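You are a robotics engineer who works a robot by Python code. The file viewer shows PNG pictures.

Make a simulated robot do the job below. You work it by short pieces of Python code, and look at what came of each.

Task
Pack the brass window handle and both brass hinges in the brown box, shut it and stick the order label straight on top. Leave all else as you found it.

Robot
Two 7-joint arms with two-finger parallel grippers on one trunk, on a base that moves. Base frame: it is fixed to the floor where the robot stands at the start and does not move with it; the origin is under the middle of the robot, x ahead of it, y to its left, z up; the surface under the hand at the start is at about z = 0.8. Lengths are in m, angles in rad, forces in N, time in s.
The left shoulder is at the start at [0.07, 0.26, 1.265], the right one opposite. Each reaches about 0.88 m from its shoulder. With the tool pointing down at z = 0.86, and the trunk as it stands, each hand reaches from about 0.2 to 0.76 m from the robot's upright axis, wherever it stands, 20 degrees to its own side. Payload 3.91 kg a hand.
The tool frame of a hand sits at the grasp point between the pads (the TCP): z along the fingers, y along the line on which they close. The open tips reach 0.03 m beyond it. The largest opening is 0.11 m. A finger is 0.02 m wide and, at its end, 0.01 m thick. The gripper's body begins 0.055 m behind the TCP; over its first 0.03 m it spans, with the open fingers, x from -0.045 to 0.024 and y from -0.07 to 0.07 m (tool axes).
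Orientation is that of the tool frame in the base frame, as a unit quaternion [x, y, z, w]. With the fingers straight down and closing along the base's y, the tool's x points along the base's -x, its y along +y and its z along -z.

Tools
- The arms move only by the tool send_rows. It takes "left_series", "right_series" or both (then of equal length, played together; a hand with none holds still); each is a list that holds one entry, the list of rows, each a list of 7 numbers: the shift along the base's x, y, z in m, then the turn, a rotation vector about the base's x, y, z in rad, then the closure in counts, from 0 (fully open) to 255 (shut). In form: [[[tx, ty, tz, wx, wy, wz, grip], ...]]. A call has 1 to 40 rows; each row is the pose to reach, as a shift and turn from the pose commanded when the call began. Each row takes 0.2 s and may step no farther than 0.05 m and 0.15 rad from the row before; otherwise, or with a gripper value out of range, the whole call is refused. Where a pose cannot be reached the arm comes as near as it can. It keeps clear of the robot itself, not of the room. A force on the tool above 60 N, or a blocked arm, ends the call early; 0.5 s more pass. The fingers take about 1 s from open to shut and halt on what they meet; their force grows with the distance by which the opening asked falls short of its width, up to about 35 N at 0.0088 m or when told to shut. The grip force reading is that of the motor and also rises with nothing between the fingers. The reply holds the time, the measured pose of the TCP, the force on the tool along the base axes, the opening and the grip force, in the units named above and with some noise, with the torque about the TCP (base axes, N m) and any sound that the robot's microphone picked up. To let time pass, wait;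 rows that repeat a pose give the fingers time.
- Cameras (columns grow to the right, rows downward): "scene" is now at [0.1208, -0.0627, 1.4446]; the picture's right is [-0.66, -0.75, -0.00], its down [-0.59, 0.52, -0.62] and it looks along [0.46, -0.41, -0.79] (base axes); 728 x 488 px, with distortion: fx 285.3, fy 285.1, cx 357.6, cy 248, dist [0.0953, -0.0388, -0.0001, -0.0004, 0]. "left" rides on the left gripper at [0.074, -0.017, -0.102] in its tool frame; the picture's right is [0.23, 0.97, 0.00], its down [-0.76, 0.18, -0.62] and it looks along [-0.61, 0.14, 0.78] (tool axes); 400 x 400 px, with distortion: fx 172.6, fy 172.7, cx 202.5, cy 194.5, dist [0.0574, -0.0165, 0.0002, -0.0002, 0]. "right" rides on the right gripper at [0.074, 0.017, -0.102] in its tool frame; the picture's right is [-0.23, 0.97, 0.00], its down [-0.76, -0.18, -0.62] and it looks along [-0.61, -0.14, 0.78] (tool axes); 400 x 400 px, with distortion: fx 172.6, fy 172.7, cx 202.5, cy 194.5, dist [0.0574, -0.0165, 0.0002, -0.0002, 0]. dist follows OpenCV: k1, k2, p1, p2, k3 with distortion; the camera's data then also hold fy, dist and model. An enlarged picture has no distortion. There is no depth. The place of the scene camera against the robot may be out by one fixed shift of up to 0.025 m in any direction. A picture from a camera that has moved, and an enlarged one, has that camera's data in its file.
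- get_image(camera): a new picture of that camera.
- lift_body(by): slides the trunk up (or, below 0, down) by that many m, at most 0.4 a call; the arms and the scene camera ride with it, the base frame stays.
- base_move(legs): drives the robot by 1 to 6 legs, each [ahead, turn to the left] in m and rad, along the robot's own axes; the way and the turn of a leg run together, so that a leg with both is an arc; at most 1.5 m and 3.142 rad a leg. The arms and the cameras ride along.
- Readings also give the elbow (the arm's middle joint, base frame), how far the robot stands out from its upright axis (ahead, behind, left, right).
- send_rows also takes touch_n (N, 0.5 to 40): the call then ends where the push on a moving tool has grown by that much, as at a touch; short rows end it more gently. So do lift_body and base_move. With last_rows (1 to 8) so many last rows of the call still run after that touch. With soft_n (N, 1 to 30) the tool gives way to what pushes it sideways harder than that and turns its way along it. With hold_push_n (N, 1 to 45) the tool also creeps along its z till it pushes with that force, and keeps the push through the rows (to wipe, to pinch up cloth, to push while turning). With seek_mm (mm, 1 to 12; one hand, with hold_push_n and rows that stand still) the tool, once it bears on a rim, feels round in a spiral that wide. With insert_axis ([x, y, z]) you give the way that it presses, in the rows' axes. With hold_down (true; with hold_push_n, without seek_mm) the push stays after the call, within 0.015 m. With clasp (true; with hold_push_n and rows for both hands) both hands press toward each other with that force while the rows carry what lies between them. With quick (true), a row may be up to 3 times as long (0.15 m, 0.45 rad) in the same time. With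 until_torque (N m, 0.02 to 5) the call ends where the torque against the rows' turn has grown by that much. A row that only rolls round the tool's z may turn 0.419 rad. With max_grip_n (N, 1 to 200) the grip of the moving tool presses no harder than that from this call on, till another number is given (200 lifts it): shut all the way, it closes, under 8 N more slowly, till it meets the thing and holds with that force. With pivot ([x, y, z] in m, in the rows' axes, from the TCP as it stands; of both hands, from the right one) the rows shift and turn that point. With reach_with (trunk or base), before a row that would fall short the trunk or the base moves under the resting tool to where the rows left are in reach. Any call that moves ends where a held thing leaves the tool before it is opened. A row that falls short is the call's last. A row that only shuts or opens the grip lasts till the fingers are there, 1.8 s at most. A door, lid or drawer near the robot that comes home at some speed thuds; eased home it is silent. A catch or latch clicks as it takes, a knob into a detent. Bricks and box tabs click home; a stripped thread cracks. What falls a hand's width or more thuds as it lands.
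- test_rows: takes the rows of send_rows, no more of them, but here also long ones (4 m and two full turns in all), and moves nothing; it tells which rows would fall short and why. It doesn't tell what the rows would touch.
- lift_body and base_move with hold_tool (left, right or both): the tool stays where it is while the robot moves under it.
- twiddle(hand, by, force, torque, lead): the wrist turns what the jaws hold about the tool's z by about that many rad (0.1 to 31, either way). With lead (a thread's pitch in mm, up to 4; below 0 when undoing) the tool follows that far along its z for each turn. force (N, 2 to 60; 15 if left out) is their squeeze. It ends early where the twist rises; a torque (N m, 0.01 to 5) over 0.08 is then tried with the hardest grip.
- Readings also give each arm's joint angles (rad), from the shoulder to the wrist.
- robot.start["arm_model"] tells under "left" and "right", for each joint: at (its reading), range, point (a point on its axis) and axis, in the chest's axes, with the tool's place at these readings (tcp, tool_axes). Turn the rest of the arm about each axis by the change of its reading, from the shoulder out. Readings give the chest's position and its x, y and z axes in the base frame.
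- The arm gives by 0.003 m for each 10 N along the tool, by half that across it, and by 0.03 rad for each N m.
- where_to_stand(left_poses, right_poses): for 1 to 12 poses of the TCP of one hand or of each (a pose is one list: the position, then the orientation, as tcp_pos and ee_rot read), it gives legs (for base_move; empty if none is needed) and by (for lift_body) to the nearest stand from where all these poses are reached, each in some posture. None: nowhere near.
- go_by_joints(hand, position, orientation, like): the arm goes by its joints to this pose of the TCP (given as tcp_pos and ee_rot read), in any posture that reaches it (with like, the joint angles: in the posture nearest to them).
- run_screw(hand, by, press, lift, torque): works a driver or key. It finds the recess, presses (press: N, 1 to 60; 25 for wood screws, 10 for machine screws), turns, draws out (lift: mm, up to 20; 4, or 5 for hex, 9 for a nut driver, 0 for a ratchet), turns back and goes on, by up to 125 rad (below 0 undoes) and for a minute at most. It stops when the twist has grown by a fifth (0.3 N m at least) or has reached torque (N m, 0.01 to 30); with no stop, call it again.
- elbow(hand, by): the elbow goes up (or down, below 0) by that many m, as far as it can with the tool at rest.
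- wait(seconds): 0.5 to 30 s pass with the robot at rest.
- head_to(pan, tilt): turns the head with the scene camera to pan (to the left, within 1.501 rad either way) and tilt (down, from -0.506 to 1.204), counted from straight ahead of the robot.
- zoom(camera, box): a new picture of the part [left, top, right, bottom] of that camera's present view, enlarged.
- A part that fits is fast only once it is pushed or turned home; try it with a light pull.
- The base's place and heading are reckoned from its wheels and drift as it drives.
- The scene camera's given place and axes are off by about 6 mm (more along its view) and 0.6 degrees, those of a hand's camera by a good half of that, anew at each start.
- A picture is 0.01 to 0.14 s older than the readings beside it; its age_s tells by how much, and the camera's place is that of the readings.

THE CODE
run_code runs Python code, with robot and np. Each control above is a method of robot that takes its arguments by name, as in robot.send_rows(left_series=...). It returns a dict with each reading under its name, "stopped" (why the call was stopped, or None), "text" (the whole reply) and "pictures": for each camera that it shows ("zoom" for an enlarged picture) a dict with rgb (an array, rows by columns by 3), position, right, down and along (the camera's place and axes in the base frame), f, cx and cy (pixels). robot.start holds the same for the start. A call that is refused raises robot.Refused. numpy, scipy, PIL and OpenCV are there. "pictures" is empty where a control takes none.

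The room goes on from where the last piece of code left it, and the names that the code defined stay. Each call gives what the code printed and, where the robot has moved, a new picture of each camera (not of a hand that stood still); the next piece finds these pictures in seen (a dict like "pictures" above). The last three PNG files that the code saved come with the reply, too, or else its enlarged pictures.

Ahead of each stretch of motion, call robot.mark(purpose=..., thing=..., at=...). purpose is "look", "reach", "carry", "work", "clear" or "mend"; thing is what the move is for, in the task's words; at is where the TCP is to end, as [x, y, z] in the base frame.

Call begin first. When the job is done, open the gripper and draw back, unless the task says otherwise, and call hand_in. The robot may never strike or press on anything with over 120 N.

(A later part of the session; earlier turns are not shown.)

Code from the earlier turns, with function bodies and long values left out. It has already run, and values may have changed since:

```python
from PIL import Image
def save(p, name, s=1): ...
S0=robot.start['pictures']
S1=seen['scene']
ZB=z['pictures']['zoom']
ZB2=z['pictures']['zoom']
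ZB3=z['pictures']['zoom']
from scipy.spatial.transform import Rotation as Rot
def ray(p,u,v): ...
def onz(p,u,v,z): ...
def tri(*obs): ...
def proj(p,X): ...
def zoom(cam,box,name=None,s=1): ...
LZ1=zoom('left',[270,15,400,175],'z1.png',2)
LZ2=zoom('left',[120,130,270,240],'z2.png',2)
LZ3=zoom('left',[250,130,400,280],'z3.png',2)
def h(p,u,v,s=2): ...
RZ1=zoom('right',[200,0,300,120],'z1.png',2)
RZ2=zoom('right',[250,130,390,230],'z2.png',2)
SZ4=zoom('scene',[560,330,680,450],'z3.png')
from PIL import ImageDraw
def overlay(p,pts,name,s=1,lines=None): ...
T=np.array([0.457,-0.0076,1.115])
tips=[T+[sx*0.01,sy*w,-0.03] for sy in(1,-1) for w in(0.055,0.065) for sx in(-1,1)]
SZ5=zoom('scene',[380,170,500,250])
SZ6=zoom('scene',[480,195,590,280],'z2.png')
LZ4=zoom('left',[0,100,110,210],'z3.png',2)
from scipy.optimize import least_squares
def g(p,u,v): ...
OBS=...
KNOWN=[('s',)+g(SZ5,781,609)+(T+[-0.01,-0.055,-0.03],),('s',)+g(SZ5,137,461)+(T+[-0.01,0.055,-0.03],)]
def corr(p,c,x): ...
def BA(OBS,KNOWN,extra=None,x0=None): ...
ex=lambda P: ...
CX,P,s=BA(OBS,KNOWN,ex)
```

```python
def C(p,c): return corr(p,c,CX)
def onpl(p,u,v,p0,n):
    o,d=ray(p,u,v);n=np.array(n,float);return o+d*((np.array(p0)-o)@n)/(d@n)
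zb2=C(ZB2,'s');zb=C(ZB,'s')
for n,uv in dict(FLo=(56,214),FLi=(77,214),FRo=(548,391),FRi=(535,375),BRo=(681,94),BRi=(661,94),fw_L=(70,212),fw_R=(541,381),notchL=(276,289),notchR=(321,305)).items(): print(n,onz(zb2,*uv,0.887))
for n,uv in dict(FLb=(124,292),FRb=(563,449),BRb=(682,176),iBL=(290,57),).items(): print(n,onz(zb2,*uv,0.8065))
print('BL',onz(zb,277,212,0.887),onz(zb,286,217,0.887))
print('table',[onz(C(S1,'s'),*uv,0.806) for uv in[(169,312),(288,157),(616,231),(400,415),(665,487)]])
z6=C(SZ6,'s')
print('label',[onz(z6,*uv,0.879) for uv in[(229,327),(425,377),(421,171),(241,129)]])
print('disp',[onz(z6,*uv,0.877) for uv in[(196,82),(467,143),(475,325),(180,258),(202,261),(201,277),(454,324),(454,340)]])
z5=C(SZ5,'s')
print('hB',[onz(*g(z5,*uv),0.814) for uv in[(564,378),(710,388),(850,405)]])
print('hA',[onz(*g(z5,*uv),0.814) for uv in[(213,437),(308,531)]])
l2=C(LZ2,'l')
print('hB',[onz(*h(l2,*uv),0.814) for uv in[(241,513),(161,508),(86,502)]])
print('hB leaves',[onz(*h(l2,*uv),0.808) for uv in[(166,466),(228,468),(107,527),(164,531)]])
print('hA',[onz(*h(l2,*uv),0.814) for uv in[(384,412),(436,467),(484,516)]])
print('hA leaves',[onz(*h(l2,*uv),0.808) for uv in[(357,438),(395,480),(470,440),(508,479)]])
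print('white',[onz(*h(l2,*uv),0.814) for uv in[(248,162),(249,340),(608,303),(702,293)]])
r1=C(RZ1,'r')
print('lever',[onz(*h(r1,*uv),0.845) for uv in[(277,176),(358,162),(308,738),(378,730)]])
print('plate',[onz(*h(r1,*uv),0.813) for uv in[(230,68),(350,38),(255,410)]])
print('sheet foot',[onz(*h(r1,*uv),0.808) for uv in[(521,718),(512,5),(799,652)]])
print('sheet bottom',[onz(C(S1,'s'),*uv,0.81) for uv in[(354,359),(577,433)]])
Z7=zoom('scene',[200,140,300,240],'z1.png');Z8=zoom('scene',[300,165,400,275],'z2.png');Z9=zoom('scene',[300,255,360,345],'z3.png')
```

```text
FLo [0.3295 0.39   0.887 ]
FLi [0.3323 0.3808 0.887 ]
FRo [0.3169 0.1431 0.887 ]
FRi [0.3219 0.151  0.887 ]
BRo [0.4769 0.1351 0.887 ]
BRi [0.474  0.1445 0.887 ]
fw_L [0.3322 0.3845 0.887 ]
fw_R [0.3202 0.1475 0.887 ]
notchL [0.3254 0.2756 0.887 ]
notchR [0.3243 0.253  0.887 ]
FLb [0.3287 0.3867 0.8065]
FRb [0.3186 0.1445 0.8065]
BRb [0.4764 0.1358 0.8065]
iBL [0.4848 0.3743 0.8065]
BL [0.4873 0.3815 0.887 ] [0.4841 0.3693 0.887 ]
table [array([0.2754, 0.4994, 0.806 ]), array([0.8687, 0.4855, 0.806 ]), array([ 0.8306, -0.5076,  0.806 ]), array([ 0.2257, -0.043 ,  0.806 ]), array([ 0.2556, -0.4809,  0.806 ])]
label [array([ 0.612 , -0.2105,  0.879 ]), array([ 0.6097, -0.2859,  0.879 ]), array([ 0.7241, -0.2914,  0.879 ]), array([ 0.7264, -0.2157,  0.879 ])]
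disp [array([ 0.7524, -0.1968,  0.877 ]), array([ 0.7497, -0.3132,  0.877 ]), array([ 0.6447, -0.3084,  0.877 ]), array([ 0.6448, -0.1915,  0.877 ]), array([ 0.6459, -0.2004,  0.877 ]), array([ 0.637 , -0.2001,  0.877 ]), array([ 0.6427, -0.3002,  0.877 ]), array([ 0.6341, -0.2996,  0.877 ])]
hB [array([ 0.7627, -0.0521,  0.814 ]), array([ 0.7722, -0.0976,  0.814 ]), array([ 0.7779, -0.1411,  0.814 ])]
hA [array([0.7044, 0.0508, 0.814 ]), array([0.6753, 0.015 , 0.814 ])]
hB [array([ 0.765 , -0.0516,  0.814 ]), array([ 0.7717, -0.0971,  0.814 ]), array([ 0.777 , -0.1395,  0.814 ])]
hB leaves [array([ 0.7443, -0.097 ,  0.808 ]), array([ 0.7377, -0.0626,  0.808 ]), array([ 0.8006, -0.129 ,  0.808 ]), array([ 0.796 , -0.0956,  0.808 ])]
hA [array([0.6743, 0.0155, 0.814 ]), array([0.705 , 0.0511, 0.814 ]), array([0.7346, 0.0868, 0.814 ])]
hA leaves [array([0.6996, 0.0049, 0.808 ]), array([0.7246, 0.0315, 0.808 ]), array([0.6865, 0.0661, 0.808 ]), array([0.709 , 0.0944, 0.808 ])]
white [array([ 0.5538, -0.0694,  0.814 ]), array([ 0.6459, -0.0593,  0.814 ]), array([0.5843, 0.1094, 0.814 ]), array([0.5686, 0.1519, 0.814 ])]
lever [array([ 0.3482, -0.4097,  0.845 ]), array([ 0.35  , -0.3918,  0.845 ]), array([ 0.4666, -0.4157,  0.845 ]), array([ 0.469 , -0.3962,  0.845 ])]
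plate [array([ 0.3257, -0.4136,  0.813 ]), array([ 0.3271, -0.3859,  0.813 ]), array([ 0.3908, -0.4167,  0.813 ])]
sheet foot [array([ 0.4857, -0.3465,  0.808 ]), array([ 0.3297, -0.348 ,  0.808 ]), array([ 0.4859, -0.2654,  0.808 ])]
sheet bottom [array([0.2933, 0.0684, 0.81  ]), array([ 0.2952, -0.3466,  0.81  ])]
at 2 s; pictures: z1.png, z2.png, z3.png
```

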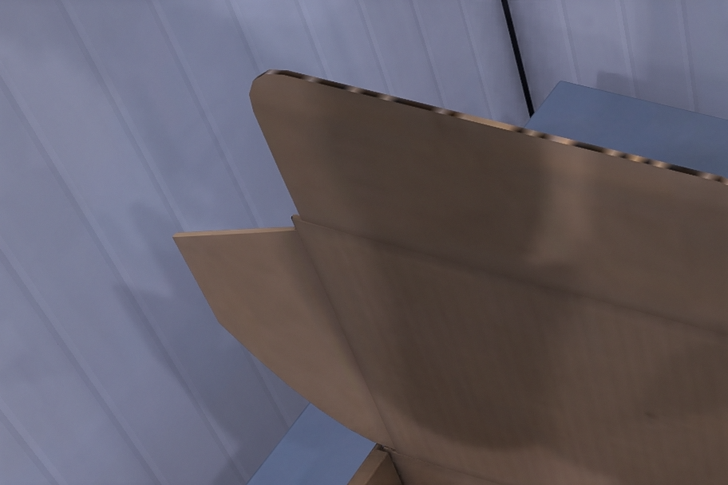

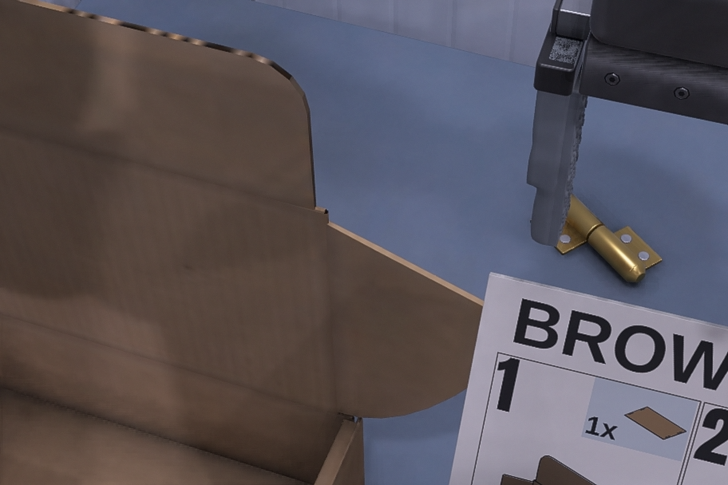

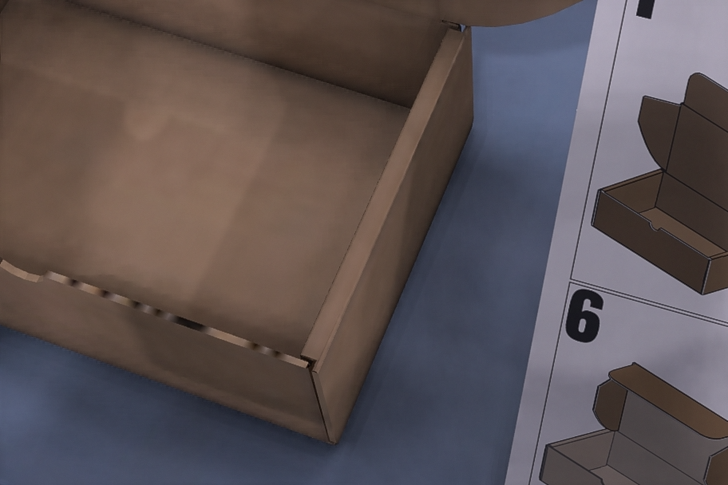

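```python
Z10=zoom('scene',[160,300,460,488],'z1.png')
ub=np.array([-0.9987,0.051,0]);vb=np.array([0.051,0.9987,0]);wb=np.array([0,0,1.])
Hc=np.array([0.4825,0.2585,0.887])  # middle of lid crease
def loc(X): return np.array([(X-Hc)@ub,(X-Hc)@vb,(X-Hc)@wb])
def W(u,v,w): return Hc+u*ub+v*vb+w*wb
z7=C(Z7,'s');z8=C(Z8,'s')
for n,(p,u,v) in dict(lidL=(z7,294,217),Ltip=(z7,174,236),Ltip2=(z7,220,322),Lmid=(z7,300,400),Lroot=(z7,376,444),tuckLroot=(z7,301,216),tuckLside=(z7,250,97),tuckLtop=(z7,272,72),tuckTop=(z7,700,175),lidR=(z8,327,210),Rroot=(z8,358,417),Rmid=(z8,466,391),Rtop=(z8,484,304),tuckRroot=(z8,315,207),tuckRside=(z8,307,100),tuckRtop=(z8,255,58)).items():
    print(n,loc(onpl(p,u,v,Hc,ub)))
l3=C(LZ3,'l')
print('R tip',loc(tri((zb,561,214),h(l3,62,178))[0]), [loc(onpl(*h(l3,*uv),Hc,ub)) for uv in[(62,178),(380,320),(400,328),(590,540),(750,622)]])
print('lidR',loc(P['lidR']))
print(robot.where_to_stand(right_poses=[[0.772,-0.097,0.835,0,1,0,0],[0.705,0.051,0.835,0,1,0,0],[0.40,0.26,0.85,0,1,0,0],[0.4,-0.403,0.85,0,1,0,0]])['text'])
```

```text
lidL [0.     0.1147 0.1507]
Ltip [-0.      0.1894  0.1164]
Ltip2 [0.     0.1897 0.0622]
Lmid [0.     0.1635 0.0165]
Lroot [-0.      0.1266 -0.0024]
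tuckLroot [0.     0.1107 0.1525]
tuckLside [0.     0.1103 0.2111]
tuckLtop [0.     0.0946 0.2263]
tuckTop [ 0.     -0.0755  0.2285]
lidR [ 0.     -0.1102  0.1541]
Rroot [ 0.     -0.1209  0.0019]
Rmid [ 0.     -0.1767  0.0534]
Rtop [ 0.     -0.1812  0.1215]
tuckRroot [-0.     -0.1048  0.1539]
tuckRside [-0.     -0.1046  0.2135]
tuckRtop [ 0.     -0.0843  0.228 ]
R tip [-0.0031 -0.1805  0.119 ] [array([ 0.    , -0.1842,  0.1231]), array([ 0.    , -0.1107,  0.1537]), array([-0.   , -0.106,  0.155]), array([ 0.    , -0.1047,  0.2176]), array([-0.    , -0.081 ,  0.2303])]
lidR [-0.0006 -0.1091  0.1517]
legs: [[0.0, 0.588], [0.2704, 0.0], [0.0, -0.326]]
by: 0.1
at 2 s; pictures: scene, z1.png
```

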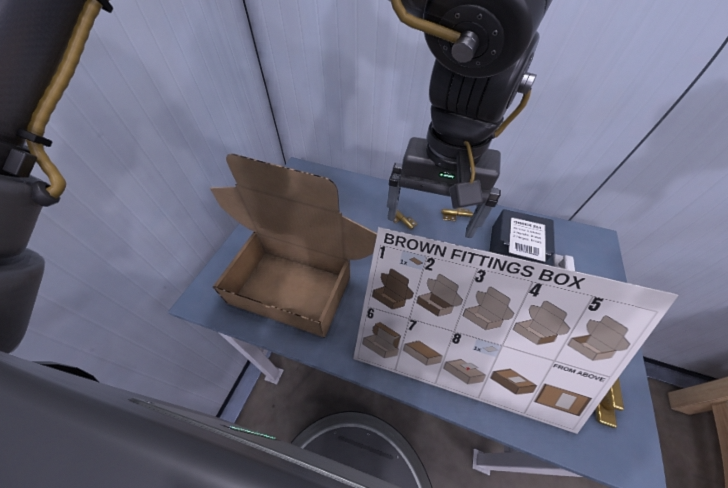

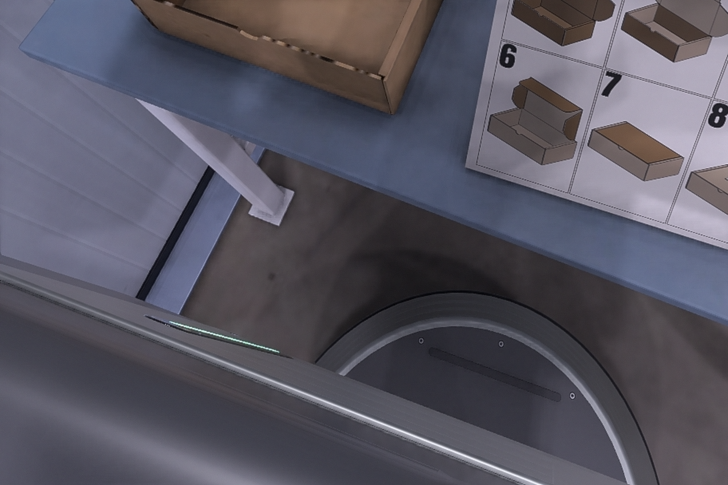

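```python
z10=C(Z10,'s');s1=C(S1,'s')
print('left wall foot',[onz(z10,*uv,0) for uv in[(181,314),(240,200)]])
print('front edge',[onz(z10,*uv,0.806) for uv in[(20,48),(300,162),(727,329)]])
print('leg',onz(z10,275,222,0))
print('base',[onz(z10,*uv,0.25) for uv in[(460,292),(318,362),(657,484)]])
print('back wall foot',[onz(C(SZ4,'s'),*uv,0) for uv in[(470,187),(600,230)]])
s0=C(S0['scene'],'s')
print('bench',[onz(s0,*uv,0) for uv in[(428,240),(420,232)]], 'wall',onz(s0,395,245,0))
AM=robot.start['arm_model']
def fk(side,q,full=False):
    m=AM[side];Rm=np.eye(3);t=np.zeros(3);pts=[];axs=[]
    for i in range(7):
        p=np.array(m['point'][i]);a=np.array(m['axis'][i]);a=a/np.linalg.norm(a)
        pts.append(Rm@p+t);axs.append(Rm@a)
        Ri=Rot.from_rotvec(a*(q[i]-m['at'][i])).as_matrix()
        t=t+Rm@(p-Ri@p);Rm=Rm@Ri
    X=Rm@np.array(m['tcp'])+t;Rt=Rm@np.array(m['tool_axes']).T
    return (X,Rt,np.array(pts),np.array(axs)) if full else (X,Rt)
R0=Rot.from_quat([0,1,0,0]).as_matrix()
def Rz(a): return Rot.from_rotvec([0,0,a]).as_matrix()
def Rx(a): return Rot.from_rotvec([a,0,0]).as_matrix()
def Ry(a): return Rot.from_rotvec([0,a,0]).as_matrix()
def ik(side,X,Rt,q0,base=(0,0,0,1.265),it=60):
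    B=Rz(base[2]);o=np.array([base[0],base[1],base[3]])
    Xc=B.T@(np.array(X)-o);Rc=B.T@Rt;q=np.array(q0,float);rg=np.array(AM[side]['range'])
    for k in range(it):
        x,r,pts,axs=fk(side,q,True)
        e=np.r_[Xc-x,0.3*Rot.from_matrix(Rc@r.T).as_rotvec()]
        if np.linalg.norm(e)<2e-4:break
        J=np.vstack([np.cross(axs,x-pts).T,0.3*axs.T])
        for _ in range(3):
            dq=J.T@np.linalg.solve(J@J.T+1e-4*np.eye(6),e)
            bad=((q+dq<rg[:,0]+0.03)&(dq<0))|((q+dq>rg[:,1]-0.03)&(dq>0))
            if not bad.any():break
            J[:,bad]=0
        dq*=min(1,0.25/np.abs(dq).max());q=np.clip(q+dq,rg[:,0]+0.02,rg[:,1]-0.02)
    x,r,pts,axs=fk(side,q,True)
    return q,float(np.linalg.norm(np.r_[Xc-x,0.3*Rot.from_matrix(Rc@r.T).as_rotvec()])),pts@B.T+o
qr=robot.start['right_joint angles'];ql=robot.start['left_joint angles']
for base in[(0,0,0.55,1.265),(0.06,0,0.3,1.265),(0.09,0,0,1.265)]:
    print(base)
    for n,X,Rt in[('handle',[0.40,-0.403,0.845],R0),('hB',[0.772,-0.097,0.838],Rz(-1.43)@R0),('hB+',[0.772,-0.097,0.838],Rz(1.71)@R0),('hA',[0.705,0.051,0.838],Rz(0.87)@R0),('box',[0.39,0.26,0.85],Rz(1.52)@R0)]:
        q,e,pts=ik('right',X,Rt,qr,base);print(' ',n,q.round(2),round(e,4),'elbow',pts[3].round(2),'j5',pts[4].round(2))
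```

```text
left wall foot [array([0.1138, 0.5361, 0.    ]), array([0.3113, 0.5266, 0.    ])]
front edge [array([0.2749, 0.5001, 0.806 ]), array([0.2568, 0.2059, 0.806 ]), array([ 0.2391, -0.1544,  0.806 ])]
leg [0.2956 0.4463 0.    ]
base [array([0.2611, 0.0713, 0.25  ]), array([0.1223, 0.2341, 0.25  ]), array([ 0.1284, -0.2362,  0.25  ])]
back wall foot [array([ 0.8266, -1.1472,  0.    ]), array([ 0.8185, -1.274 ,  0.    ])]
bench [array([ 0.702 , -1.2184,  0.    ]), array([ 0.782, -1.233, -0.   ])] wall [ 0.8156 -1.0276  0.    ]
(0, 0, 0.55, 1.265)
  handle [-0.55  1.98  0.16  1.93 -1.12  0.34  2.66] 0.2833 elbow [ 0.47 -0.42  1.38] j5 [ 0.6  -0.27  1.28]
  hB [ 1.15  0.49 -0.22  0.09 -1.05 -1.08  2.55] 0.0258 elbow [ 0.56 -0.17  1.15] j5 [ 0.77 -0.17  1.06]
  hB+ [-0.55  2.23  0.32  1.98 -1.12  0.24  1.19] 0.3155 elbow [ 0.48 -0.36  1.46] j5 [ 0.59 -0.17  1.36]
  hA [-0.55  2.23  0.1   2.17 -0.53  0.02  2.17] 0.3082 elbow [ 0.48 -0.36  1.45] j5 [ 0.56 -0.2   1.3 ]
  box [-0.55  2.23  0.38  1.93 -0.65  0.7   1.62] 0.5038 elbow [ 0.48 -0.35  1.46] j5 [ 0.6  -0.17  1.37]
(0.06, 0, 0.3, 1.265)
  handle [-0.55  1.98  0.18  1.93 -1.12  0.37  2.42] 0.2394 elbow [ 0.41 -0.52  1.38] j5 [ 0.58 -0.4   1.28]
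code12:37: RuntimeWarning: divide by zero encountered in scalar divide
  dq*=min(1,0.25/np.abs(dq).max());q=np.clip(q+dq,rg[:,0]+0.02,rg[:,1]-0.02)
  hB [-0.55  1.54  0.2   1.49 -0.86  0.4   2.34] 0.526 elbow [ 0.34 -0.58  1.25] j5 [ 0.56 -0.57  1.17]
  hB+ [-0.55  2.23 -0.02  2.1  -0.33  0.09  0.99] 0.3294 elbow [ 0.43 -0.47  1.45] j5 [ 0.56 -0.36  1.28]
  hA [-0.55  2.23  0.29  1.93 -0.6   0.48  1.94] 0.4231 elbow [ 0.43 -0.46  1.45] j5 [ 0.6  -0.33  1.36]
  box [-0.55  2.23  0.3   1.93 -0.36  0.83  1.53] 0.6123 elbow [ 0.43 -0.46  1.45] j5 [ 0.6  -0.32  1.36]
(0.09, 0, 0, 1.265)
  handle [-0.55  2.23  0.39  1.93 -1.12  0.58  2.34] 0.3035 elbow [ 0.31 -0.55  1.46] j5 [ 0.51 -0.46  1.38]
  hB [-0.55  2.23  0.09  1.74 -0.62  0.64  2.34] 0.6633 elbow [ 0.31 -0.56  1.45] j5 [ 0.51 -0.54  1.34]
  hB+ [-0.55  2.23  0.16  1.93 -0.34  0.45  0.83] 0.4674 elbow [ 0.31 -0.55  1.45] j5 [ 0.5  -0.49  1.33]
  hA [-0.55  2.23  0.42  1.93 -0.58  0.6   1.77] 0.5511 elbow [ 0.31 -0.55  1.46] j5 [ 0.51 -0.45  1.38]
  box [-0.55  2.23  0.41  1.93 -0.43  0.95  1.24] 0.7136 elbow [ 0.31 -0.55  1.46] j5 [ 0.51 -0.45  1.38]
at 2 s; pictures: none, as the robot has not moved
```

```python
def ik(side,X,Rt,q0,base=(0,0,0,1.265),reg=0.003):
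    B=Rz(base[2]);o=np.array([base[0],base[1],base[3]])
    Xc=B.T@(np.array(X)-o);Rc=B.T@Rt;rg=np.array(AM[side]['range']);q0=np.clip(np.array(q0,float),rg[:,0]+0.021,rg[:,1]-0.021)
    def f(q):
        x,r=fk(side,q);return np.r_[x-Xc,0.3*Rot.from_matrix(r@Rc.T).as_rotvec(),reg*(q-q0)]
    def jac(q):
        x,r,pts,axs=fk(side,q,True);return np.vstack([np.cross(axs,x-pts).T,0.3*axs.T,reg*np.eye(7)])
    s=least_squares(f,q0,jac,bounds=(rg[:,0]+0.02,rg[:,1]-0.02),max_nfev=60)
    x,r,pts,axs=fk(side,s.x,True)
    return s.x,float(np.linalg.norm(s.fun[:6])),pts@B.T+o
for base in[(0,0,0.55,1.265),(0.06,0,0.35,1.265),(0.09,0,0,1.265)]:
    print(base)
    for n,X,Rt in[('handle',[0.40,-0.403,0.845],R0),('hB',[0.772,-0.097,0.838],Rz(-1.43)@R0),('hB+',[0.772,-0.097,0.838],Rz(1.71)@R0),('hA',[0.705,0.051,0.838],Rz(0.87)@R0),('box',[0.39,0.26,0.85],Rz(1.52)@R0),('box0',[0.39,0.26,0.85],R0)]:
        q,e,pts=ik('right',X,Rt,qr,base);print(' ',n,q.round(2),round(e,4),'elbow',pts[3].round(2),'j5',pts[4].round(2))
    for n,X,Rt in[('L hB',[0.772,-0.097,0.838],Rz(-1.43)@R0),('L hA',[0.705,0.051,0.838],Rz(0.87)@R0),('L box0',[0.39,0.26,0.85],R0),('L flap',[0.5,0.43,1.03],R0)]:
        q,e,pts=ik('left',X,Rt,ql,base);print(' ',n,q.round(2),round(e,4),'elbow',pts[3].round(2),'j5',pts[4].round(2))
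```

```text
(0, 0, 0.55, 1.265)
  handle [-0.61  1.91 -0.92  2.18 -0.01 -0.34  2.32] 0.0002 elbow [ 0.45 -0.46  1.34] j5 [ 0.42 -0.42  1.11]
  hB [ 0.99  0.52 -0.17  0.45 -1.36 -1.13  2.97] 0.0002 elbow [ 0.54 -0.19  1.11] j5 [ 0.77 -0.17  1.06]
  hB+ [-1.13  2.55  0.08  1.54 -0.26  0.31  1.36] 0.1047 elbow [ 0.56 -0.21  1.37] j5 [ 0.68 -0.14  1.18]
  hA [-1.13  2.55  0.38  1.72 -0.45  0.17  2.3 ] 0.1403 elbow [ 0.56 -0.2   1.37] j5 [ 0.63 -0.07  1.2 ]
  box [-1.13  2.55  0.77  2.24 -0.56 -0.05  2.07] 0.2685 elbow [ 0.56 -0.19  1.38] j5 [ 0.5  -0.01  1.24]
  box0 [-1.13  2.55  0.47  2.22 -0.19 -0.18  2.98] 0.308 elbow [ 0.56 -0.2   1.38] j5 [ 0.52 -0.06  1.19]
  L hB [ 1.33 -0.38 -2.55  0.1   1.45  1.74 -2.98] 0.4707 elbow [0.29 0.3  1.16] j5 [0.51 0.34 1.11]
  L hA [ 1.43 -0.38 -2.03  0.86 -0.79  0.09 -2.98] 0.1962 elbow [0.3  0.29 1.2 ] j5 [0.48 0.18 1.12]
  L box0 [ 1.87 -0.38 -2.55  1.82 -0.55 -0.02 -2.98] 0.0876 elbow [0.29 0.3  1.34] j5 [0.34 0.2  1.14]
  L flap [ 2.21 -0.19 -2.55  1.71 -0.5   0.32 -2.98] 0.1872 elbow [0.23 0.34 1.47] j5 [0.38 0.28 1.29]
(0.06, 0, 0.35, 1.265)
  handle [-0.67  1.8  -0.5   2.29 -0.44 -0.48  2.35] 0.0002 elbow [ 0.4  -0.55  1.3 ] j5 [ 0.43 -0.43  1.1 ]
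  hB [-1.13  2.55  0.64  0.97 -1.41  0.89  2.98] 0.3494 elbow [ 0.57 -0.3   1.38] j5 [ 0.78 -0.22  1.33]
  hB+ [-1.13  2.55  0.37  1.69 -0.44  0.19  1.25] 0.1414 elbow [ 0.57 -0.31  1.37] j5 [ 0.67 -0.2   1.2 ]
  hA [-1.13  2.55  0.58  1.88 -0.52  0.08  2.24] 0.2005 elbow [ 0.57 -0.3   1.38] j5 [ 0.63 -0.14  1.22]
  box [-1.13  2.55  0.86  2.36 -0.53 -0.07  1.99] 0.3467 elbow [ 0.57 -0.3   1.39] j5 [ 0.51 -0.11  1.26]
  box0 [-1.13  2.55  0.59  2.35 -0.23 -0.2   2.98] 0.3683 elbow [ 0.57 -0.3   1.38] j5 [ 0.52 -0.14  1.21]
  L hB [ 1.31 -0.38 -2.55  0.05  1.45  1.89 -2.98] 0.351 elbow [0.4  0.23 1.15] j5 [0.63 0.23 1.11]
  L hA [ 1.41 -0.38 -2.08  0.69 -0.97  0.2  -2.98] 0.0932 elbow [0.41 0.23 1.2 ] j5 [0.59 0.11 1.11]
  L box0 [ 1.79 -0.12 -2.55  2.1  -0.66 -0.27 -2.98] 0.0478 elbow [0.41 0.34 1.32] j5 [0.38 0.21 1.12]
  L flap [ 2.23  0.09 -2.55  2.11 -0.71  0.04 -2.98] 0.1568 elbow [0.33 0.39 1.48] j5 [0.41 0.29 1.29]
(0.09, 0, 0, 1.265)
  handle [-1.13  2.36  0.    2.27 -0.3  -0.34  2.52] 0.0309 elbow [ 0.42 -0.53  1.35] j5 [ 0.42 -0.44  1.13]
  hB [-1.13  2.55  0.83  1.37 -1.01  0.58  2.98] 0.4231 elbow [ 0.46 -0.45  1.38] j5 [ 0.67 -0.36  1.32]
  hB+ [-1.13  2.55  0.67  1.86 -0.51  0.09  1.07] 0.2669 elbow [ 0.46 -0.46  1.38] j5 [ 0.59 -0.32  1.24]
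  hA [-1.13  2.55  0.79  2.04 -0.51  0.03  2.06] 0.3325 elbow [ 0.46 -0.45  1.38] j5 [ 0.55 -0.28  1.25]
  box [-1.13  2.55  0.96  2.48 -0.49 -0.08  1.78] 0.451 elbow [ 0.46 -0.45  1.39] j5 [ 0.45 -0.25  1.28]
  box0 [-1.13  2.55  0.8   2.47 -0.34 -0.15  2.98] 0.4564 elbow [ 0.46 -0.45  1.38] j5 [ 0.45 -0.26  1.25]
  L hB [ 2.01 -0.38 -2.55  1.68 -0.38 -0.   -2.98] 0.4047 elbow [0.48 0.1  1.39] j5 [ 0.53 -0.02  1.19]
  L hA [ 1.5  -0.17 -2.35  0.84 -0.91  0.42 -2.66] 0.0001 elbow [0.53 0.18 1.22] j5 [0.68 0.04 1.1 ]
  L box0 [ 1.23  0.69 -1.85  2.41 -1.45 -0.55 -2.98] 0.0057 elbow [0.45 0.48 1.15] j5 [0.43 0.25 1.11]
  L flap [ 1.99  0.88 -2.07  2.49 -1.45 -0.07 -2.98] 0.1119 elbow [0.4  0.54 1.36] j5 [0.44 0.31 1.29]
at 2 s; pictures: none, as the robot has not moved
```

```python
rng=np.random.default_rng(0)
def margin(side,q):
    rg=np.array(AM[side]['range']);return float(np.minimum(q-rg[:,0],rg[:,1]-q).min())
def allik(side,X,Rt,base,n=30):
    rg=np.array(AM[side]['range']);out=[]
    for k in range(n):
        q,e,pts=ik(side,X,Rt,rng.uniform(rg[:,0],rg[:,1]),base,reg=0.0003)
        if e<1e-3: out.append((q,pts))
    return sorted(out,key=lambda a:-a[1][3][2])
def show(side,name,X,Rt,base,k=4):
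    o=allik(side,X,Rt,base);print(side,name,len(o))
    for q,pts in o[::max(1,len(o)//k)]: print('    ',q.round(2),'m',round(margin(side,q),2),'el',pts[3].round(2),'j5',pts[4].round(2))
for base in[(0,0,0.5,1.265)]:
    print(base)
    for n,X,Rt in[('handle',[0.40,-0.403,0.845],R0),('hB',[0.772,-0.097,0.838],Rz(-1.43)@R0),('hB+',[0.772,-0.097,0.838],Rz(1.71)@R0),('hA',[0.705,0.051,0.838],Rz(0.87)@R0),('box',[0.39,0.26,0.85],Rz(1.52)@R0),('box0',[0.39,0.26,0.85],R0)]:
        show('right',n,X,Rt,base)
    for n,X,Rt in[('L box0',[0.39,0.26,0.85],R0),('L flap',[0.5,0.43,1.03],R0)]:
        show('left',n,X,Rt,base)
```

```text
(0, 0, 0.5, 1.265)
right handle 14
     [-0.78  1.96 -0.73  2.18 -0.03 -0.34  2.37] m 0.33 el [ 0.45 -0.46  1.34] j5 [ 0.42 -0.42  1.11]
     [ 2.88  1.33  2.15  2.18 -0.33 -0.34  2.33] m 0.08 el [ 0.39 -0.51  1.33] j5 [ 0.42 -0.42  1.11]
     [ 0.43  1.76 -1.49  2.18 -0.55 -0.35  2.3 ] m 0.33 el [ 0.35 -0.53  1.3 ] j5 [ 0.42 -0.42  1.11]
     [ 1.47  0.61  2.23  2.17  1.1  -0.4   2.51] m 0.33 el [ 0.56 -0.26  1.22] j5 [ 0.42 -0.42  1.11]
     [-0.98  1.02  0.7   2.15 -1.45 -0.44  2.2 ] m 0.02 el [ 0.22 -0.55  1.14] j5 [ 0.42 -0.43  1.11]
right hB 23
     [ 1.53  0.47 -2.53  0.83 -0.72  0.56 -2.14] m 0.03 el [ 0.56 -0.17  1.23] j5 [ 0.73 -0.08  1.09]
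     [ 1.32  0.45 -1.75  0.39 -1.25  0.18 -2.79] m 0.21 el [ 0.55 -0.15  1.17] j5 [ 0.77 -0.08  1.1 ]
     [ 1.19  0.45 -0.7   0.2  -1.28 -0.72  2.98] m 0.02 el [ 0.55 -0.16  1.16] j5 [ 0.77 -0.15  1.09]
     [ 1.11  0.47 -0.43  0.29 -1.28 -0.95  2.92] m 0.08 el [ 0.54 -0.18  1.14] j5 [ 0.77 -0.16  1.07]
     [ 0.8   0.21  0.1   0.84  0.71 -1.68  1.01] m 0.32 el [ 0.48 -0.13  1.03] j5 [ 0.7  -0.07  1.02]
right hB+ 23
     [ 1.53  0.47 -2.55  0.84 -0.7   0.56  1.01] m 0.02 el [ 0.56 -0.17  1.23] j5 [ 0.73 -0.08  1.09]
     [ 1.49  0.49 -2.38  0.77 -0.85  0.51  0.87] m 0.18 el [ 0.56 -0.17  1.21] j5 [ 0.74 -0.08  1.1 ]
     [ 1.34  0.46 -1.83  0.45 -1.21  0.22  0.42] m 0.25 el [ 0.55 -0.16  1.18] j5 [ 0.76 -0.08  1.1 ]
     [ 1.2   0.44 -0.75  0.18 -1.28 -0.68 -0.15] m 0.14 el [ 0.55 -0.16  1.16] j5 [ 0.77 -0.15  1.09]
     [ 1.16  0.15  0.72  0.29  1.28 -0.94 -2.88] m 0.12 el [ 0.53 -0.09  1.14] j5 [ 0.75 -0.04  1.07]
right hA 14
     [ 1.4  -0.21  1.94  0.79  1.17  0.15 -2.59] m 0.19 el [0.49 0.03 1.19] j5 [0.7  0.04 1.1 ]
     [ 1.18 -0.19  1.02  0.53  1.44 -0.59 -2.13] m 0.03 el [0.48 0.01 1.14] j5 [0.69 0.09 1.09]
     [ 1.06 -0.15  0.47  0.51  1.45 -1.09 -1.92] m 0.02 el [0.47 0.01 1.1 ] j5 [0.67 0.11 1.06]
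     [ 0.71  0.04 -0.09  1.05  0.46 -1.78 -0.78] m 0.23 el [ 0.43 -0.08  1.  ] j5 [0.63 0.04 1.01]
     [ 0.69  0.03  0.08  1.09 -0.12 -1.78 -0.34] m 0.23 el [ 0.43 -0.08  0.99] j5 [0.64 0.01 1.01]
right box 13
     [ 1.49 -0.18 -2.04  1.38 -1.11  0.01  2.12] m 0.23 el [0.46 0.06 1.22] j5 [0.39 0.26 1.12]
     [ 1.35 -0.13 -1.8   1.31 -1.33 -0.16  2.  ] m 0.14 el [0.46 0.05 1.18] j5 [0.4  0.26 1.12]
     [ 0.42 -0.25 -0.68  1.5   0.19 -1.99 -0.48] m 0.02 el [ 0.28 -0.01  0.94] j5 [0.35 0.2  1.01]
     [ 0.37 -0.32 -0.51  1.5  -0.19 -1.99 -0.26] m 0.02 el [ 0.26 -0.    0.94] j5 [0.37 0.19 1.01]
     [ 0.41 -0.27 -0.63  1.5   0.09 -1.99 -0.43] m 0.02 el [ 0.27 -0.01  0.94] j5 [0.36 0.2  1.01]
right box0 10
     [ 1.63 -0.26 -2.3   1.43 -0.83  0.15 -2.48] m 0.14 el [0.44 0.08 1.27] j5 [0.38 0.25 1.12]
     [ 0.37 -0.32 -0.5   1.5  -0.19 -1.99  1.26] m 0.02 el [ 0.26 -0.    0.94] j5 [0.37 0.19 1.01]
     [ 0.42 -0.25 -0.68  1.5   0.19 -1.99  1.04] m 0.02 el [ 0.28 -0.01  0.94] j5 [0.35 0.2  1.01]
     [ 0.42 -0.25 -0.68  1.5   0.19 -1.99  1.04] m 0.02 el [ 0.28 -0.01  0.94] j5 [0.35 0.2  1.01]
     [ 0.42 -0.25 -0.68  1.5   0.19 -1.99  1.04] m 0.02 el [ 0.28 -0.01  0.94] j5 [0.35 0.2  1.01]
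left L box0 4
     [ 1.45  0.06 -1.95  1.58 -1.18 -0.12  2.59] m 0.28 el [0.27 0.44 1.21] j5 [0.4  0.27 1.12]
     [ 1.44  0.07 -1.93  1.58 -1.2  -0.13  2.58] m 0.26 el [0.27 0.44 1.2 ] j5 [0.4  0.27 1.12]
     [ 1.32  0.1  -1.73  1.54 -1.38 -0.24  2.51] m 0.09 el [0.25 0.44 1.17] j5 [0.41 0.27 1.12]
     [ 1.27  0.1  -1.65  1.52 -1.45 -0.29  2.48] m 0.02 el [0.25 0.44 1.15] j5 [0.41 0.27 1.11]
left L flap 5
     [ 1.83  0.08 -2.13  1.05 -1.22  0.48  2.06] m 0.25 el [0.26 0.44 1.35] j5 [0.48 0.4  1.29]
     [ 1.82  0.08 -2.11  1.04 -1.24  0.47  2.05] m 0.23 el [0.26 0.44 1.34] j5 [0.48 0.4  1.29]
     [ 1.8   0.09 -2.06  1.02 -1.28  0.44  2.02] m 0.19 el [0.26 0.45 1.34] j5 [0.49 0.4  1.29]
     [ 1.78  0.09 -2.    1.   -1.34  0.39  1.98] m 0.13 el [0.26 0.45 1.33] j5 [0.49 0.4  1.29]
     [ 1.72  0.1  -1.85  0.93 -1.45  0.28  1.9 ] m 0.02 el [0.26 0.45 1.31] j5 [0.49 0.41 1.29]
at 2 s; pictures: none, as the robot has not moved
```

```python
def boxlines(lo,hi,X,Rt):
    c=np.array([[x,y,z] for x in(lo[0],hi[0]) for y in(lo[1],hi[1]) for z in(lo[2],hi[2])])@Rt.T+X
    return [[c[a],c[b]] for a,b in[(0,1),(2,3),(4,5),(6,7),(0,2),(1,3),(4,6),(5,7),(0,4),(1,5),(2,6),(3,7)]]
GZ=zoom('scene',[350,20,560,250]);gz=C(GZ,'s')
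L=boxlines([-0.045,-0.07,-0.085],[0.024,0.07,-0.055],T,R0)+boxlines([-0.01,0.055,-0.055],[0.01,0.065,0.03],T,R0)+boxlines([-0.01,-0.065,-0.055],[0.01,-0.055,0.03],T,R0)
x,r,pts,axs=fk('left',ql,True)
overlay(gz,np.vstack([pts[4:]+[0,0,1.265],T+R0@[0.074,-0.017,-0.102]]),'z1.png',2,L)
TR=np.array([0.4409,-0.4789,1.1163])
L=boxlines([-0.045,-0.07,-0.085],[0.024,0.07,-0.055],TR,R0)+boxlines([-0.01,0.055,-0.055],[0.01,0.065,0.03],TR,R0)+boxlines([-0.01,-0.065,-0.055],[0.01,-0.055,0.03],TR,R0)
x,r,pts,axs=fk('right',qr,True)
def crop(p,b):
    q=dict(p);q['rgb']=np.asarray(p['rgb'])[b[1]:b[3],b[0]:b[2]];q['cx']=p['cx']-b[0];q['cy']=p['cy']-b[1];return q
overlay(crop(s0,[340,0,500,190]),np.vstack([pts[4:]+[0,0,1.265],TR+R0@[0.074,0.017,-0.102]]),'z2.png',5,L)
GZ2=zoom('scene',[490,0,728,300],'z3.png')
```

```text
at 2 s; pictures: z1.png, z2.png, z3.png
```

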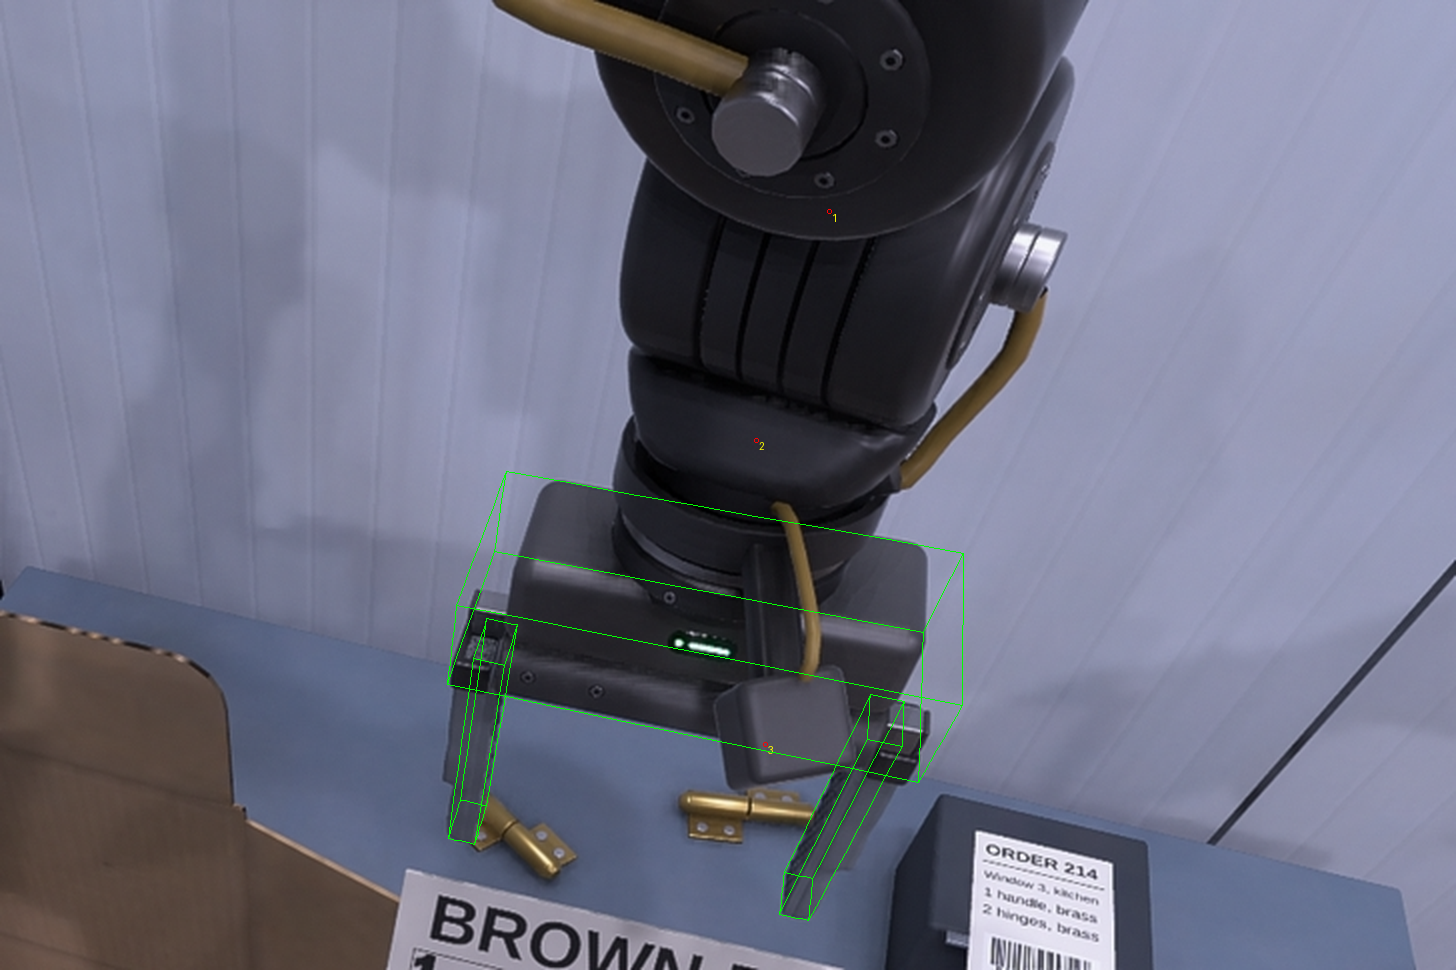

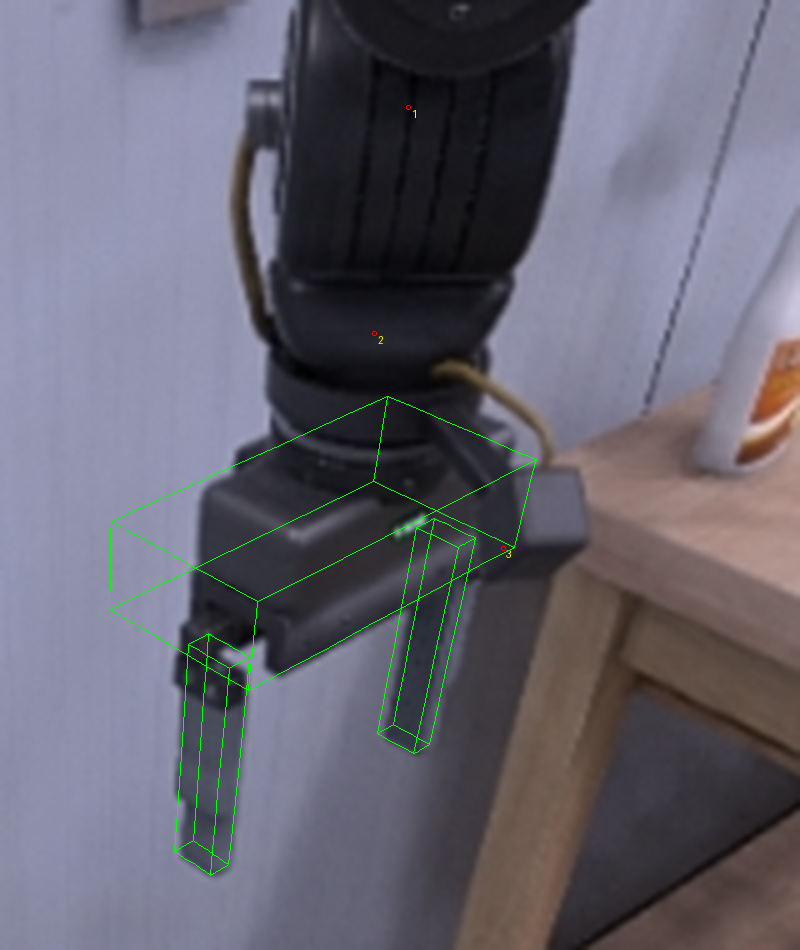

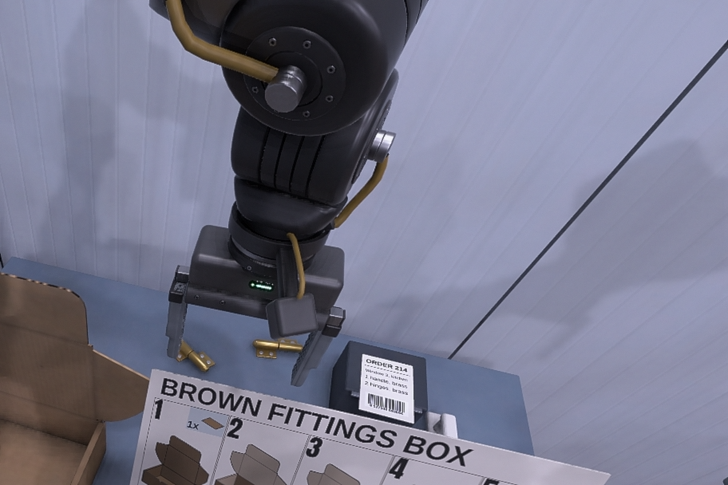

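```python
def sdbox(Pn,c,Rb,hs):
    q=np.abs((Pn-c)@Rb)-hs
    return np.linalg.norm(np.maximum(q,0),axis=1)+np.minimum(q.max(1),0)
RB=np.c_[ub,vb,wb]
sd=np.array([0.15,0,0.256]);sl=np.linalg.norm(sd);sd/=sl
OB={'sheet':(np.array([0.370,-0.138,0.937]),np.c_[sd,[0,1,0],np.cross(sd,[0,1,0])],np.array([sl/2+0.002,0.21,0.003])),
 'wallL':(W(0,0.272+0.5,0),RB,np.array([3,0.5,3])),
 'wallB':(W(-0.385-0.5,0,0),RB,np.array([0.5,3,3])),
 'table':(np.array([0.547,0,0.79]),RB,np.array([0.3,0.5,0.016])),
 'lid':(W(0,0,0.076),RB,np.array([0.002,0.113,0.077])),
 'tuck':(W(0,0,0.19),RB,np.array([0.002,0.108,0.04])),
 'dustR':(W(0,-0.15,0.07),RB,np.array([0.002,0.038,0.07])),
 'dustL':(W(0,0.15,0.07),RB,np.array([0.002,0.038,0.07])),
 'front':(W(0.157,0,-0.04),RB,np.array([0.002,0.123,0.04])),
 'back':(W(0,0,-0.04),RB,np.array([0.002,0.123,0.04])),
 'sideL':(W(0.079,0.119,-0.04),RB,np.array([0.08,0.005,0.04])),
 'sideR':(W(0.079,-0.119,-0.04),RB,np.array([0.08,0.005,0.04])),
 'disp':(np.array([0.697,-0.252,0.842]),RB,np.array([0.058,0.06,0.037])),
 'whandle':(np.array([0.63,-0.345,0.826]),RB,np.array([0.075,0.016,0.02]))}
def grid(lo,hi,st=0.008):
    ax=[np.linspace(a,b,max(2,int(np.ceil((b-a)/st))+1)) for a,b in zip(lo,hi)]
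    G=np.array(np.meshgrid(*ax,indexing='ij')).reshape(3,-1).T
    return G[(np.isclose(G,lo)|np.isclose(G,hi)).any(1)]
BODY=np.vstack([grid([-0.032,-0.06,-0.1],[0.024,0.06,-0.055]),grid([-0.045,-0.03,-0.1],[-0.03,0.03,-0.058])])
def gpts(side,w):
    f=np.vstack([grid([-0.01,w/2,0.008],[0.01,w/2+0.01,0.03],0.005),grid([-0.01,w/2,-0.045],[0.01,w/2+0.015,0.008]),grid([-0.012,w/2-0.002,-0.06],[0.012,w/2+0.016,-0.042])])
    cy=0.017 if side=='right' else -0.017
    return {'fing':np.vstack([f,f*[1,-1,1]]),'body':BODY,'cam':grid([0.06,cy-0.019,-0.128],[0.102,cy+0.019,-0.088])}
def clear(side,X,Rt,w,pts=None,skip=(),thr=0.02):
    out={}
    parts={k:(v@Rt.T+X,0) for k,v in gpts(side,w).items()}
    parts['flange']=(np.array([X-Rt[:,2]*s for s in(0.125,0.14,0.16)]),0.04)
    parts['wrist']=(np.array([X-Rt[:,2]*0.19]),0.055)
    if pts is not None:
        parts['fore']=(np.linspace(pts[4],pts[3],8),0.06);parts['elbow']=(pts[3:4],0.085);parts['upper']=(np.linspace(pts[1],pts[3],8),0.063)
    for k,(Pn,r) in parts.items():
        for o,a in OB.items():
            if o in skip: continue
            d=sdbox(Pn,*a).min()-r
            if d<thr: out[k+'/'+o]=round(float(d),3)
    return out
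def lean(yaw,a,dirn=ub):  # hand leans by a toward dirn
    return Rot.from_rotvec(np.cross([0,0,1],dirn)*a).as_matrix()@Rz(yaw)@R0
BY=-0.051
D=np.radians
KEY={'right':[('handle',np.array([0.40,-0.403,0.858]),Rz(-0.04)@R0,0.05),
 ('hbox',W(0.098,-0.01,-0.026),Rz(BY+np.pi/2)@R0,0.03),
 ('hB',np.array([0.772,-0.097,0.84]),Rz(1.71)@R0,0.04),('hA',np.array([0.705,0.051,0.84]),Rz(0.87)@R0,0.04),
 ('box1',W(0.046,0.048,-0.036),lean(BY+np.pi/2,D(20)),0.03),('box2',W(0.046,-0.048,-0.036),lean(BY+np.pi/2,D(20)),0.03),
 ('dR0',W(0,-0.168,0.14),Rz(BY+D(75))@R0,0.012),('dR1',W(0.055,-0.08,0.135),lean(BY+D(10),D(20)),0.012),
 ('tuck0',W(0,0,0.24),Rz(BY+np.pi/2)@R0,0.01),('tuck1',W(0.07,0,0.19),lean(BY+np.pi/2,D(50)),0.01),('tuck2',W(0.17,0,0.04),lean(BY+np.pi/2,D(50)),0.01),
 ('label',np.array([0.622,-0.248,0.905]),Rz(BY)@R0,0.09),('labelbox',W(0.125,0,0.034),Rz(BY)@R0,0.08)],
 'left':[('dL0',W(0,0.168,0.14),Rz(BY-D(65))@R0,0.012),('dL1',W(0.055,0.08,0.135),lean(BY-D(10),D(20)),0.012),
 ('lid0',W(-0.02,0.05,0.16),Rz(BY)@R0,0.0),('lid1',W(0.12,0.05,0.03),Rz(BY)@R0,0.0)]}
SEED={'right':[1.5,0.2,-2.1,1.3,-1.1,0.1,2.0],'left':[1.7,0.05,-2.1,1.4,-1.1,0.2,2.0]}
def best(side,X,Rt,base):
    o=[]
    for q7 in(-2,0,2):
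      for q3 in(-2.4,-1.9):
        s=list(SEED[side]);s[6]=q7;s[2]=q3
        q,e,pts=ik(side,X,Rt,s,base,reg=0.001)
        if e<1.5e-3:o.append((margin(side,q),q,pts))
    return max(o,key=lambda a:a[0]) if o else None
def evalstand(base):
    print('STAND',base)
    for side in KEY:
        for n,X,Rt,w in KEY[side]:
            b=best(side,X,Rt,base)
            if b is None: print(' ',side[0],n,'NONE');continue
            print(' ',side[0],n,b[1].round(2),'m%.2f'%b[0],'el',b[2][3].round(2),{k:v for k,v in clear(side,X,Rt,w,b[2]).items() if not k.startswith('fing')})
evalstand((0,0,0.5,1.265));evalstand((0,0,0.7,1.265))
```

```text
STAND (0, 0, 0.5, 1.265)
  r handle [ 1.42  1.86 -2.15  2.2  -0.93 -0.36  2.32] m0.31 el [ 0.29 -0.56  1.26] {'body/sheet': -0.003, 'flange/sheet': 0.015, 'wrist/sheet': 0.006}
  r hbox [ 1.46 -0.14 -1.95  1.42 -1.2  -0.05  2.13] m0.26 el [0.47 0.05 1.21] {'fore/tuck': 0.012}
  r hB [ 1.41  0.5  -2.1   0.64 -1.07  0.38  0.64] m0.40 el [ 0.56 -0.17  1.19] {'body/wallB': 0.014}
  r hA [ 1.45  0.32 -2.08  0.86 -1.07  0.26  1.84] m0.40 el [ 0.55 -0.1   1.21] {}
  r box1 [ 1.37 -0.35 -1.93  0.99 -1.35 -0.33  1.94] m0.05 el [0.41 0.1  1.19] {'body/lid': 0.006}
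  r box2 [ 1.57 -0.21 -2.22  1.58 -1.17 -0.25  2.37] m0.19 el [0.46 0.07 1.25] {'body/lid': 0.006}
  r dR0 [ 1.95  0.34 -2.04  2.04 -1.12  0.18  2.46] m0.35 el [ 0.54 -0.12  1.39] {'body/sheet': 0.014, 'body/tuck': 0.013}
  r dR1 [ 2.   -0.12 -2.06  1.97 -1.22  0.01 -2.31] m0.25 el [0.45 0.04 1.41] {}
  r tuck0 [ 2.05 -0.07 -1.96  1.35 -1.26  0.56  1.96] m0.21 el [0.46 0.02 1.43] {}
  r tuck1 NONE
  r tuck2 NONE
  r label [ 1.8   1.17 -2.28  1.77 -1.07 -0.01  2.69] m0.29 el [ 0.5  -0.41  1.28] {}
  r labelbox [ 1.63 -0.2  -1.96  1.54 -1.17  0.07 -2.42] m0.20 el [0.46 0.07 1.28] {}
  l dL0 [ 1.91  0.07 -2.3   1.19 -1.01  0.56  1.04] m0.26 el [0.25 0.44 1.37] {'body/tuck': 0.009, 'cam/wallL': 0.011, 'elbow/wallL': 0.016}
  l dL1 [ 1.92  0.3  -2.08  1.91 -0.91 -0.11  2.42] m0.49 el [0.21 0.51 1.38] {'fore/wallL': -0.021, 'elbow/wallL': -0.046, 'upper/wallL': -0.024}
  l lid0 [ 1.89 -0.07 -2.07  1.2  -1.18  0.48  2.31] m0.28 el [0.28 0.39 1.37] {'body/tuck': 0.002, 'flange/tuck': 0.018}
  l lid1 [ 1.73  0.17 -2.14  1.83 -1.01  0.02  2.64] m0.37 el [0.25 0.48 1.31] {'fore/wallL': 0.007, 'elbow/wallL': -0.018, 'upper/wallL': 0.004}
STAND (0, 0, 0.7, 1.265)
  r handle [ 1.21  2.11 -2.22  2.18 -0.64 -0.32  2.16] m0.33 el [ 0.31 -0.52  1.31] {'body/sheet': -0.003, 'flange/sheet': 0.015, 'wrist/sheet': 0.006}
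  r hbox [ 1.57  0.05 -2.11  1.69 -1.04 -0.06  2.37] m0.43 el [0.51 0.1  1.25] {'fore/tuck': 0.012}
  r hB [ 1.45  0.91 -2.08  1.04 -1.    0.22  0.78] m0.46 el [ 0.59 -0.21  1.22] {'body/wallB': 0.014}
  r hA [ 1.45  0.7  -2.    1.21 -1.06  0.09  1.95] m0.40 el [ 0.6  -0.13  1.22] {}
  r box1 [ 1.56 -0.18 -2.24  1.38 -1.16 -0.14  2.35] m0.22 el [0.44 0.15 1.24] {'body/lid': 0.006}
  r box2 [ 1.59 -0.02 -2.25  1.79 -1.19 -0.32  2.58] m0.27 el [0.49 0.11 1.25] {'body/lid': 0.006, 'fore/tuck': 0.02}
  r dR0 [ 2.02  0.58 -2.12  2.25 -1.11  0.11  2.61] m0.26 el [ 0.57 -0.1   1.39] {'body/sheet': 0.014, 'body/tuck': 0.013}
  r dR1 [ 2.05  0.03 -2.17  2.19 -1.16 -0.03 -2.1 ] m0.30 el [0.47 0.08 1.43] {}
  r tuck0 [ 2.07  0.22 -1.97  1.64 -1.26  0.47  2.15] m0.21 el [0.51 0.02 1.44] {}
  r tuck1 NONE
  r tuck2 NONE
  r label [ 1.77  1.56 -2.14  1.87 -1.22 -0.1   2.61] m0.25 el [ 0.49 -0.42  1.25] {}
  r labelbox [ 1.73 -0.01 -2.1   1.8  -1.02  0.04 -2.19] m0.39 el [0.49 0.11 1.31] {}
  l dL0 [ 1.77 -0.32 -2.36  0.62 -1.17  0.79  0.72] m0.08 el [0.24 0.36 1.31] {'body/tuck': 0.009, 'cam/wallL': 0.011}
  l dL1 [ 1.87  0.06 -2.01  1.68 -0.9  -0.02  2.28] m0.46 el [0.17 0.48 1.36] {'fore/wallL': 0.01, 'elbow/wallL': -0.015, 'upper/wallL': 0.007}
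  l lid0 NONE
  l lid1 [ 1.7  -0.06 -2.09  1.59 -1.04  0.12  2.47] m0.34 el [0.21 0.45 1.3 ] {'elbow/wallL': 0.013}
at 2 s; pictures: none, as the robot has not moved
```

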